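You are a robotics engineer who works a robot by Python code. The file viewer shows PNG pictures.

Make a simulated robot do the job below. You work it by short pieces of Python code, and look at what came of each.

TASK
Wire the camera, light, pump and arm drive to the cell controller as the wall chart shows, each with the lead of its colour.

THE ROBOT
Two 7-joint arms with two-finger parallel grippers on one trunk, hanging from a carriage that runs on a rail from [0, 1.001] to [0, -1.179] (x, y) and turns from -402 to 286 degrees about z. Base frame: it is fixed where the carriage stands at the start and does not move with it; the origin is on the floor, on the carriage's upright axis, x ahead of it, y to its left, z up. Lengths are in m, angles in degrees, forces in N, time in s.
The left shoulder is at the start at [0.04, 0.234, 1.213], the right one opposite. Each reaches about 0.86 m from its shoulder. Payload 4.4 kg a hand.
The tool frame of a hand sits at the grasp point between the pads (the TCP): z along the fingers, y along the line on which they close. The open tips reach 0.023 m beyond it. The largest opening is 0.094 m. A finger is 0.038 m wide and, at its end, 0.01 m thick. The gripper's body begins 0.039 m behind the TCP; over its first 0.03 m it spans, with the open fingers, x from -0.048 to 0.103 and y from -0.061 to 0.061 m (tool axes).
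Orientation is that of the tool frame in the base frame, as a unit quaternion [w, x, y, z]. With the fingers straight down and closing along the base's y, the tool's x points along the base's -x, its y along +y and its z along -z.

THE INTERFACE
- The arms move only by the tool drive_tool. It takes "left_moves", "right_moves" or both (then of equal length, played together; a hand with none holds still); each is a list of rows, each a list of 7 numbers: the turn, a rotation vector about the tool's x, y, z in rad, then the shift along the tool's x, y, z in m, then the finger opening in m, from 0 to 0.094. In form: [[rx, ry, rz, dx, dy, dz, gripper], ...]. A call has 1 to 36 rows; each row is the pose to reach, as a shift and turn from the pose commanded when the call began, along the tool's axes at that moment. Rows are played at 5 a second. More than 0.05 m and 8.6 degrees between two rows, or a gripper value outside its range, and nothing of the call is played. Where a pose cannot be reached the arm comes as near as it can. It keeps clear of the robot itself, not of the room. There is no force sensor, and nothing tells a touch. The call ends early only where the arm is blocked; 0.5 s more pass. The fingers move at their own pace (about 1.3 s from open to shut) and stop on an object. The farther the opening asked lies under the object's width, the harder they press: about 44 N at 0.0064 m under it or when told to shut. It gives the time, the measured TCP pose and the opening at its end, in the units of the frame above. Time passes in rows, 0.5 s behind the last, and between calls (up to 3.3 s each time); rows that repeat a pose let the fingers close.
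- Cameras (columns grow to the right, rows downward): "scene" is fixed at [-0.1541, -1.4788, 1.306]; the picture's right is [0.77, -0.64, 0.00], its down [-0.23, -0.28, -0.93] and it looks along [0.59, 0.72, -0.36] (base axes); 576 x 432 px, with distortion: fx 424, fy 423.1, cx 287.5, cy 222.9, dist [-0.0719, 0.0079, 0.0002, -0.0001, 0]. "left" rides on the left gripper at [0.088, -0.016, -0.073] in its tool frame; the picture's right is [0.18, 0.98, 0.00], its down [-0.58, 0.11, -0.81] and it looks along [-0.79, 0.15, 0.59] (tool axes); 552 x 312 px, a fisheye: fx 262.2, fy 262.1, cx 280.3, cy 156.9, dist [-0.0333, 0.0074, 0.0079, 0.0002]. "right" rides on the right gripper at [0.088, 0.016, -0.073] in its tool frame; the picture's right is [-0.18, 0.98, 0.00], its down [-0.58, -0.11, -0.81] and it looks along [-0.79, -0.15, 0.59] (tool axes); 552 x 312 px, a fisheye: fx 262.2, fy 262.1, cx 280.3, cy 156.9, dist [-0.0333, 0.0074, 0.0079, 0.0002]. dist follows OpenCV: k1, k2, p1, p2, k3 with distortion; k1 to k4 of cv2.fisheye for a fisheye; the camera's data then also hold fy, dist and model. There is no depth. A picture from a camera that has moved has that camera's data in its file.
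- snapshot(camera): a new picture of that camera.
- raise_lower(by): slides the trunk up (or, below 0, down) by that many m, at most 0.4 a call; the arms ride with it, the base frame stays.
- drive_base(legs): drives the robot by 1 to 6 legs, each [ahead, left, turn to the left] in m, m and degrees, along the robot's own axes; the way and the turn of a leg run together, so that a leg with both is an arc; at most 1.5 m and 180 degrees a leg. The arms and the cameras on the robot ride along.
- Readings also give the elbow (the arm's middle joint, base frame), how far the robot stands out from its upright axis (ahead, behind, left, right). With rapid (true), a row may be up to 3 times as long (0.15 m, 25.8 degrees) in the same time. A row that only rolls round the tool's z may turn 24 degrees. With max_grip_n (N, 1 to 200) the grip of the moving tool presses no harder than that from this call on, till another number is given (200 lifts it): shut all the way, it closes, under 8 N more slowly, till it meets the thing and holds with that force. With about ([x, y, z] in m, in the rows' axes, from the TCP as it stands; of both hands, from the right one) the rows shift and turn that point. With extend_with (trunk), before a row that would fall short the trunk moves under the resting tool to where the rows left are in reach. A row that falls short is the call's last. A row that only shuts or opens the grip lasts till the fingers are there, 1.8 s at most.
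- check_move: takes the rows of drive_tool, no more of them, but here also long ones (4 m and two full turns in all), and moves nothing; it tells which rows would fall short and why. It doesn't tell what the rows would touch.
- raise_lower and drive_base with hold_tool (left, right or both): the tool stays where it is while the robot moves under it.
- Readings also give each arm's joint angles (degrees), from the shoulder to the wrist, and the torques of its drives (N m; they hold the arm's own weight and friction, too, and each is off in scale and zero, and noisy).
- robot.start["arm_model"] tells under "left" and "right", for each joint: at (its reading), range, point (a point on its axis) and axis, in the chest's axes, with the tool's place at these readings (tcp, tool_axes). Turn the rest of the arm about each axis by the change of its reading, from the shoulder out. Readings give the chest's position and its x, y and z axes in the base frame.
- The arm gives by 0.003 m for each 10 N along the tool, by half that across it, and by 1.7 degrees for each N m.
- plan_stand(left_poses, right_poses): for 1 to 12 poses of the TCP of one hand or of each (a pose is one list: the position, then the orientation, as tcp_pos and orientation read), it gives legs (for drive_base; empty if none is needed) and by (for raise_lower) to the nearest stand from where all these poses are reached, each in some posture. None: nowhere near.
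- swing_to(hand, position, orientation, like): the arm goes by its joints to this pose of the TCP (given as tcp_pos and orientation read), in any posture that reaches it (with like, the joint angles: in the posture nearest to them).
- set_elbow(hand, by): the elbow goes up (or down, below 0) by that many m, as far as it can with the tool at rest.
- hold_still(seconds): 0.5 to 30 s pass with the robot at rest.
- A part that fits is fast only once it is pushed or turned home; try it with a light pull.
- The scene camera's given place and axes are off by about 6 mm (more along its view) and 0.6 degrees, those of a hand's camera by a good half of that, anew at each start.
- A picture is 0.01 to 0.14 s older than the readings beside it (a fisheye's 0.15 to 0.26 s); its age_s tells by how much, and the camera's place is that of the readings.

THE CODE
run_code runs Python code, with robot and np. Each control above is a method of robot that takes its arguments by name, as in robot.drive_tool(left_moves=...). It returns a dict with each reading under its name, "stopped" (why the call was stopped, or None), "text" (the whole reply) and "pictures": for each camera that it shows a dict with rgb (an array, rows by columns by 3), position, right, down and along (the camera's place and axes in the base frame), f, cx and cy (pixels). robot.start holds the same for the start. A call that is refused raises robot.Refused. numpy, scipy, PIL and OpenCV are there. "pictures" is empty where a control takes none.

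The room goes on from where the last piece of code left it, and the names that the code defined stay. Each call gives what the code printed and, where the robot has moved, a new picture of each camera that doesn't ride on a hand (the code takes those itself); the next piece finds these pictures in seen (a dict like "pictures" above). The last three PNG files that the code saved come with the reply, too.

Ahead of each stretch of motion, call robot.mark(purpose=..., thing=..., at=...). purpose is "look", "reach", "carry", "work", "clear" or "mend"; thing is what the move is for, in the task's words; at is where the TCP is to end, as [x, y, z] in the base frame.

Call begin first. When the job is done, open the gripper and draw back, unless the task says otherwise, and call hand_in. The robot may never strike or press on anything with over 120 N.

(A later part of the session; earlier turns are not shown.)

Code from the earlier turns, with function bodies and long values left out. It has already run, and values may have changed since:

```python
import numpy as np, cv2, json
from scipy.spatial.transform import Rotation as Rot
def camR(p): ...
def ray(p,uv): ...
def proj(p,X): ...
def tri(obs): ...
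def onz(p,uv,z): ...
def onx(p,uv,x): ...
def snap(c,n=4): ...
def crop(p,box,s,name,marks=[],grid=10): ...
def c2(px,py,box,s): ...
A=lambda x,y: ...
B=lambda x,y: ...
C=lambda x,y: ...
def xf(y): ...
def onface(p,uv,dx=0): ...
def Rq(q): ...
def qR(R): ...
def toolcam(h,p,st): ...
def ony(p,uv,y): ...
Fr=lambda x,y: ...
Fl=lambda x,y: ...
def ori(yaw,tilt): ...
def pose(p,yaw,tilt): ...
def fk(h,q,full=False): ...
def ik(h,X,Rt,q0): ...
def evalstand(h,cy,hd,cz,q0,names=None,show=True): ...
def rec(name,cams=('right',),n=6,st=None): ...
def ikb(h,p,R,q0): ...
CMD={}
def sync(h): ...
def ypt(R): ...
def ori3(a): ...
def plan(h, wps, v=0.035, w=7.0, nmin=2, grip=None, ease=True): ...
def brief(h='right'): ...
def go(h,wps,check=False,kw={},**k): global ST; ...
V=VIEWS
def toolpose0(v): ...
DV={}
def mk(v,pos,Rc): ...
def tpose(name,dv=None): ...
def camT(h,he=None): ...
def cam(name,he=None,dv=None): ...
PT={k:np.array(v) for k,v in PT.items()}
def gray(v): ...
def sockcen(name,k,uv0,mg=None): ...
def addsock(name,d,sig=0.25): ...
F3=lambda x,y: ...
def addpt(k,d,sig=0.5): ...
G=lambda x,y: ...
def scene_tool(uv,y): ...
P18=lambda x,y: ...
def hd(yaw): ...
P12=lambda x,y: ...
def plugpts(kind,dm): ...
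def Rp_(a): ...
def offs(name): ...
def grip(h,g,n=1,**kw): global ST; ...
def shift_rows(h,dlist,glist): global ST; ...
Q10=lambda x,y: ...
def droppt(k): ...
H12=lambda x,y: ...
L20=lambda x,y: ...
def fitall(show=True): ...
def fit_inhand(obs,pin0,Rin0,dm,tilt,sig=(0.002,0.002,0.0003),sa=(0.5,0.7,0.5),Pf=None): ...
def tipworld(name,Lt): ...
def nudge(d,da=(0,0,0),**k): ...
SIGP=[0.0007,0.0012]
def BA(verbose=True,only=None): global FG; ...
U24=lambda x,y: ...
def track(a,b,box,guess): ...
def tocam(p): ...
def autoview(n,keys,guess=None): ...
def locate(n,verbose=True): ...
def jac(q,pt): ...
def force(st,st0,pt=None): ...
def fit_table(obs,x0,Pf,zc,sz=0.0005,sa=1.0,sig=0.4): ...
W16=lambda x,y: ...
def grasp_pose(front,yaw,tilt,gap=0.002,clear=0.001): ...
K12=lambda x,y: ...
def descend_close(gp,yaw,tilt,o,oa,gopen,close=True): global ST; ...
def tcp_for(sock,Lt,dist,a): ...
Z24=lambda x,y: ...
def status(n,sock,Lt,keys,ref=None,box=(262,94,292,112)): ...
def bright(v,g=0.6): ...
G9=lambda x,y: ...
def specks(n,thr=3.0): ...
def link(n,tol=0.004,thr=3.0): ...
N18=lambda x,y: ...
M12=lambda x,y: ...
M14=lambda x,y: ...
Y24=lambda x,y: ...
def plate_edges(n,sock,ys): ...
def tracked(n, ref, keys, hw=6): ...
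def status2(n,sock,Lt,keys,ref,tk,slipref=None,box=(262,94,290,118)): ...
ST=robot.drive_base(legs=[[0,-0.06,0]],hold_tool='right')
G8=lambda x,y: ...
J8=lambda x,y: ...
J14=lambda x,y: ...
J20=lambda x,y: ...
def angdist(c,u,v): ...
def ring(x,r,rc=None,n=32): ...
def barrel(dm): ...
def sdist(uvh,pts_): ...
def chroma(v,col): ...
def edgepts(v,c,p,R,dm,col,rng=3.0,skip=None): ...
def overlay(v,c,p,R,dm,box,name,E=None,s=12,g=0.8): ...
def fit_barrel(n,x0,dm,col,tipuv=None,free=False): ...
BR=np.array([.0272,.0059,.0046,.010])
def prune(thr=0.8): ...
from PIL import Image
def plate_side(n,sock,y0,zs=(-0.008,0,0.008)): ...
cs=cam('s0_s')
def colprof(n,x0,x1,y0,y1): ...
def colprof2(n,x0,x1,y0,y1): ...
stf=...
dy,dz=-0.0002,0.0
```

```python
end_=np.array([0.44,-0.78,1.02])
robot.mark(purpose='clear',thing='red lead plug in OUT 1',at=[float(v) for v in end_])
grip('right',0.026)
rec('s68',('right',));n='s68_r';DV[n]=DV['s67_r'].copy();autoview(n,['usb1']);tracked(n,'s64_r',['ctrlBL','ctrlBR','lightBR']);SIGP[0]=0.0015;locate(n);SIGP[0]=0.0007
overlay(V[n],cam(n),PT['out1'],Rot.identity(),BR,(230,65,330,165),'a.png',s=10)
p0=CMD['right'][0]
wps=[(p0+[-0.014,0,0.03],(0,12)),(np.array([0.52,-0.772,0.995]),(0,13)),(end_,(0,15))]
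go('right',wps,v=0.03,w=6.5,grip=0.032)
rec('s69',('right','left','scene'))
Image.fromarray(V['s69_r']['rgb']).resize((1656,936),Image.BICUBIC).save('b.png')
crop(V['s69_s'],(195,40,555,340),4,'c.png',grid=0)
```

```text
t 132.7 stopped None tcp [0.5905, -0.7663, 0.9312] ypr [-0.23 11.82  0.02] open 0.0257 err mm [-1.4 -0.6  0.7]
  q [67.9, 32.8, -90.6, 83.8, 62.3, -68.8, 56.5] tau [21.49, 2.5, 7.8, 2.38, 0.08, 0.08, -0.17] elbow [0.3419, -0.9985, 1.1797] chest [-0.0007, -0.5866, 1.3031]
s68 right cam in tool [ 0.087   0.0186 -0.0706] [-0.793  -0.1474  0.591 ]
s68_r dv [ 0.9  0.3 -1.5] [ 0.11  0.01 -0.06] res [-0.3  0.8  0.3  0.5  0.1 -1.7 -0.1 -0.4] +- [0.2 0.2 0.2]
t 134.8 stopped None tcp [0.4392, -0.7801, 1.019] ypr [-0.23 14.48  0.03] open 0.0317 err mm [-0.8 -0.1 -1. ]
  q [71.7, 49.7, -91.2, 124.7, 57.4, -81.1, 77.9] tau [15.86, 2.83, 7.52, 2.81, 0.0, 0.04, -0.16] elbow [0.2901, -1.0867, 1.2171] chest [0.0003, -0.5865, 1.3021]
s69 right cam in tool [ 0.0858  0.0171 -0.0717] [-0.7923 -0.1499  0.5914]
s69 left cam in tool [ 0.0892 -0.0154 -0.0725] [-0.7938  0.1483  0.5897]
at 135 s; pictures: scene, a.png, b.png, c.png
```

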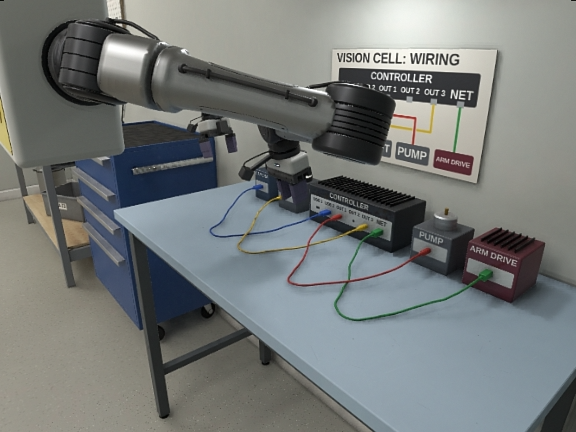

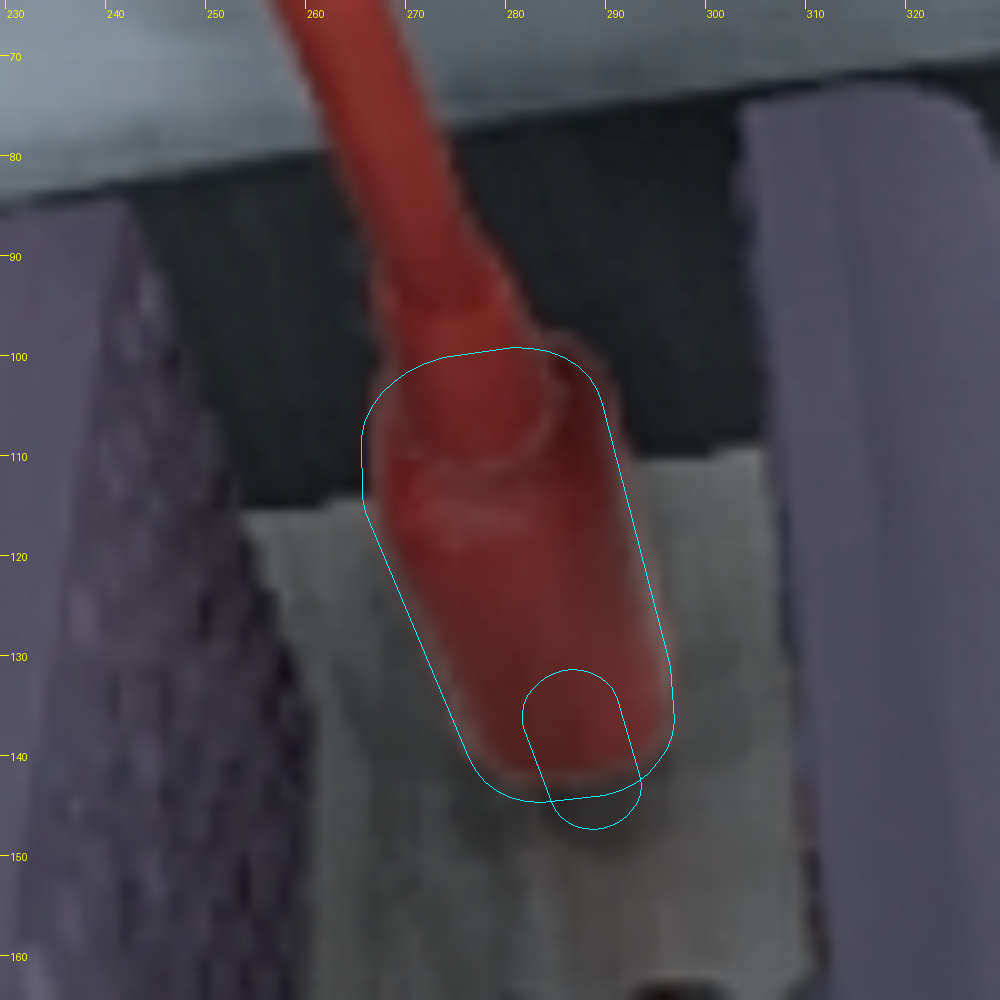

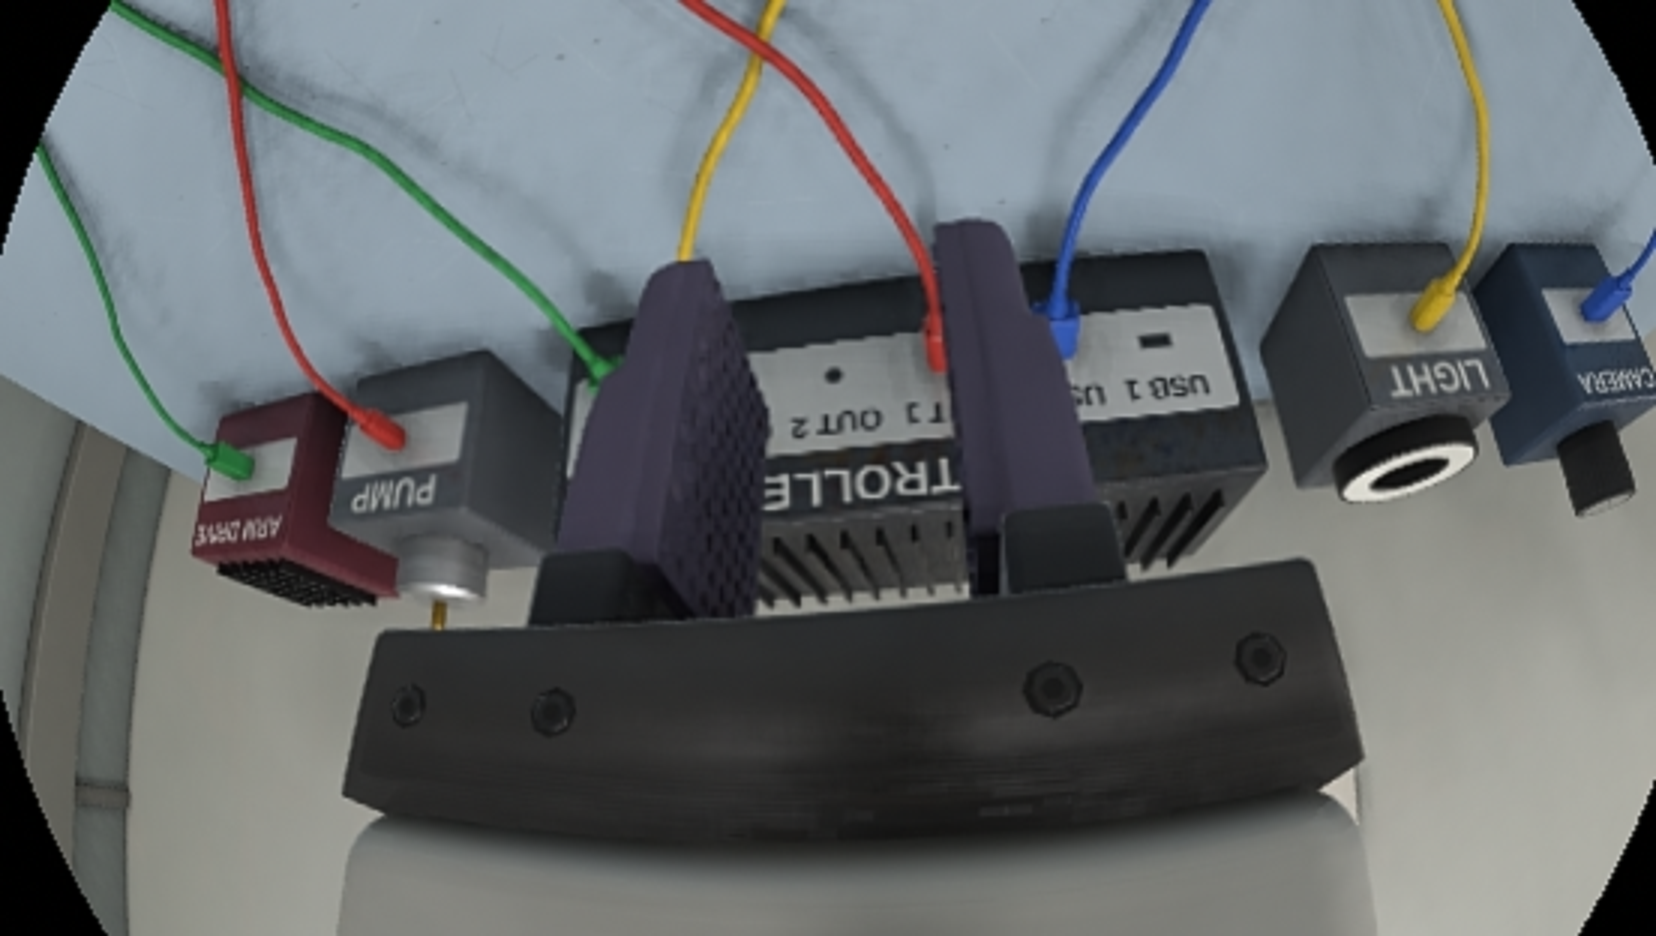

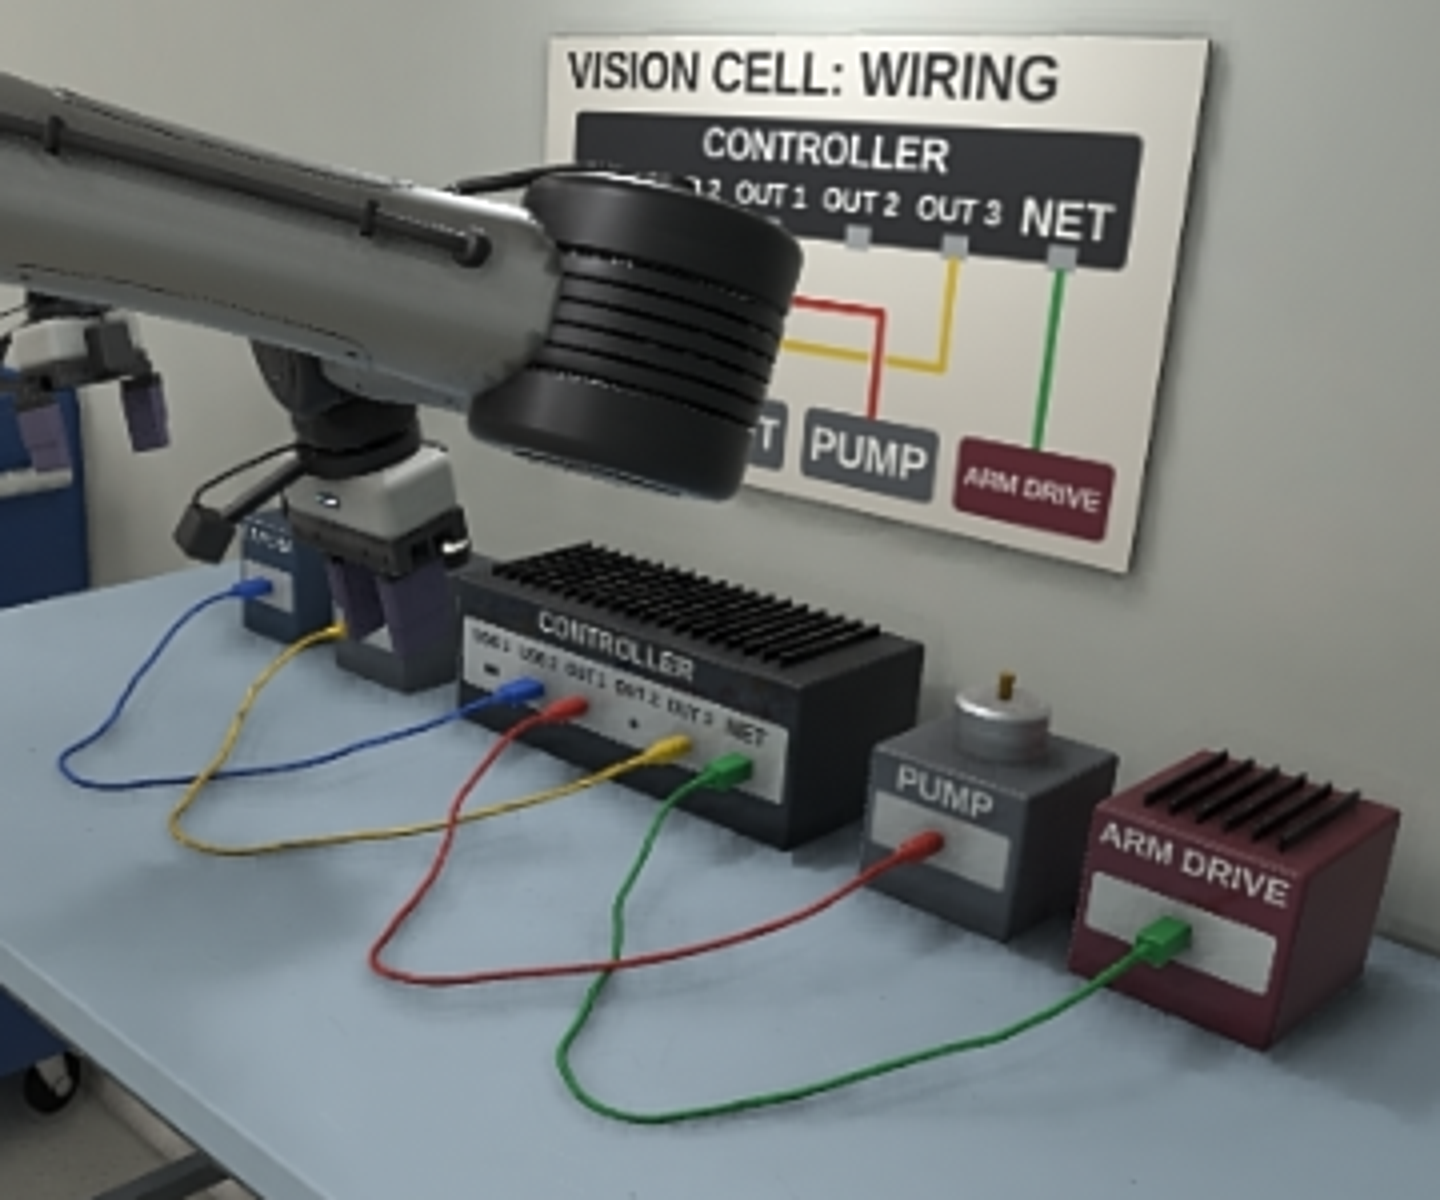

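```python
n='s69_r'
addsock(n,{'usb1':F3(1155,340),'out2':F3(834,375)});link(n);locate(n,False)
ims=[]
for k in ['drive','pump','light','cam']:
    u=np.round(proj(cam(n),PT[k])).astype(int);bx=(u[0]-20,u[1]-22,u[0]+20,u[1]+14)
    ims.append(crop(bright(V[n],0.8),bx,10,None,grid=0,marks=[proj(cam(n),PT[k])]))
im=Image.new('RGB',(1600,360));[im.paste(a,(400*i,0)) for i,a in enumerate(ims)];im.save('a.png')
for k,ref in [('cam','s53_s'),('usb2','s53_s'),('net','s47_s'),('drive','s47_s'),('out3','s60_s')]:
    u=np.round(proj(cs,PT[k]-[0.015,0,0])).astype(int);print(k,track(ref,'s69_s',(u[0]-6,u[1]-4,u[0]+7,u[1]+5),(0,0)))
print('light (left cam)',track('s48_l','s69_l',(262,133,286,149),(0,0)),track('s48_l','s69_l',(288,100,300,128),(0,0)))
crop(bright(V['s69_l'],0.9),(230,70,350,165),10,'b.png')
print(ST['left_tcp_pos'],ST['left_opening'],ST['right_tcp_pos'],ST['right_opening'])
```

```text
s69_r 10 specks 7 linked
cam (array([0.0069, 0.0005]), np.float64(1.0096468098754208))
usb2 (array([ 0.    , -0.0527]), np.float64(31.294770485160633))
net (array([0.0136, 0.0816]), np.float64(7.330287090936242))
drive (array([-0.0136, -0.0793]), np.float64(3.520231084546315))
out3 (array([0.0858, 0.0769]), np.float64(4.684876896863374))
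light (left cam) (array([ 0.0679, -0.1263]), np.float64(3.8912459713135963)) (array([0.0216, 0.0767]), np.float64(2.070930674237947))
[0.532, -0.3011, 1.0292] 0.094 [0.4392, -0.7801, 1.019] 0.0317
at 135 s; pictures: a.png, b.png
```

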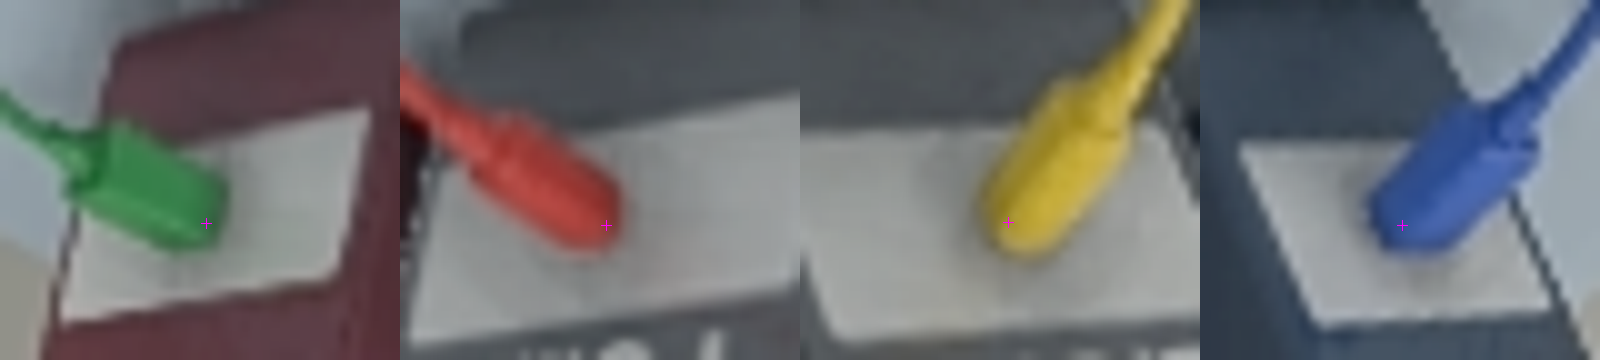

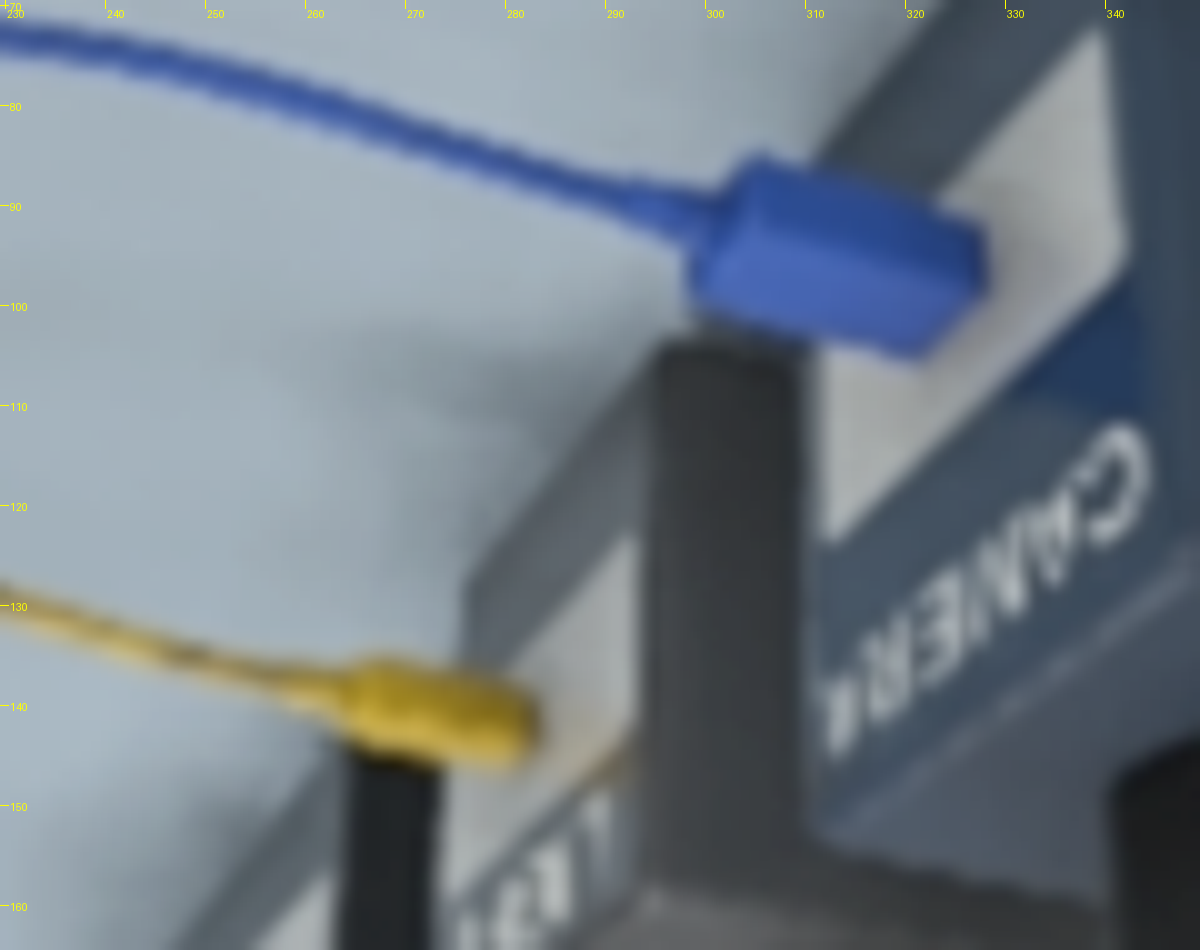

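Request:
hand_in()

```text
Handed in.
```

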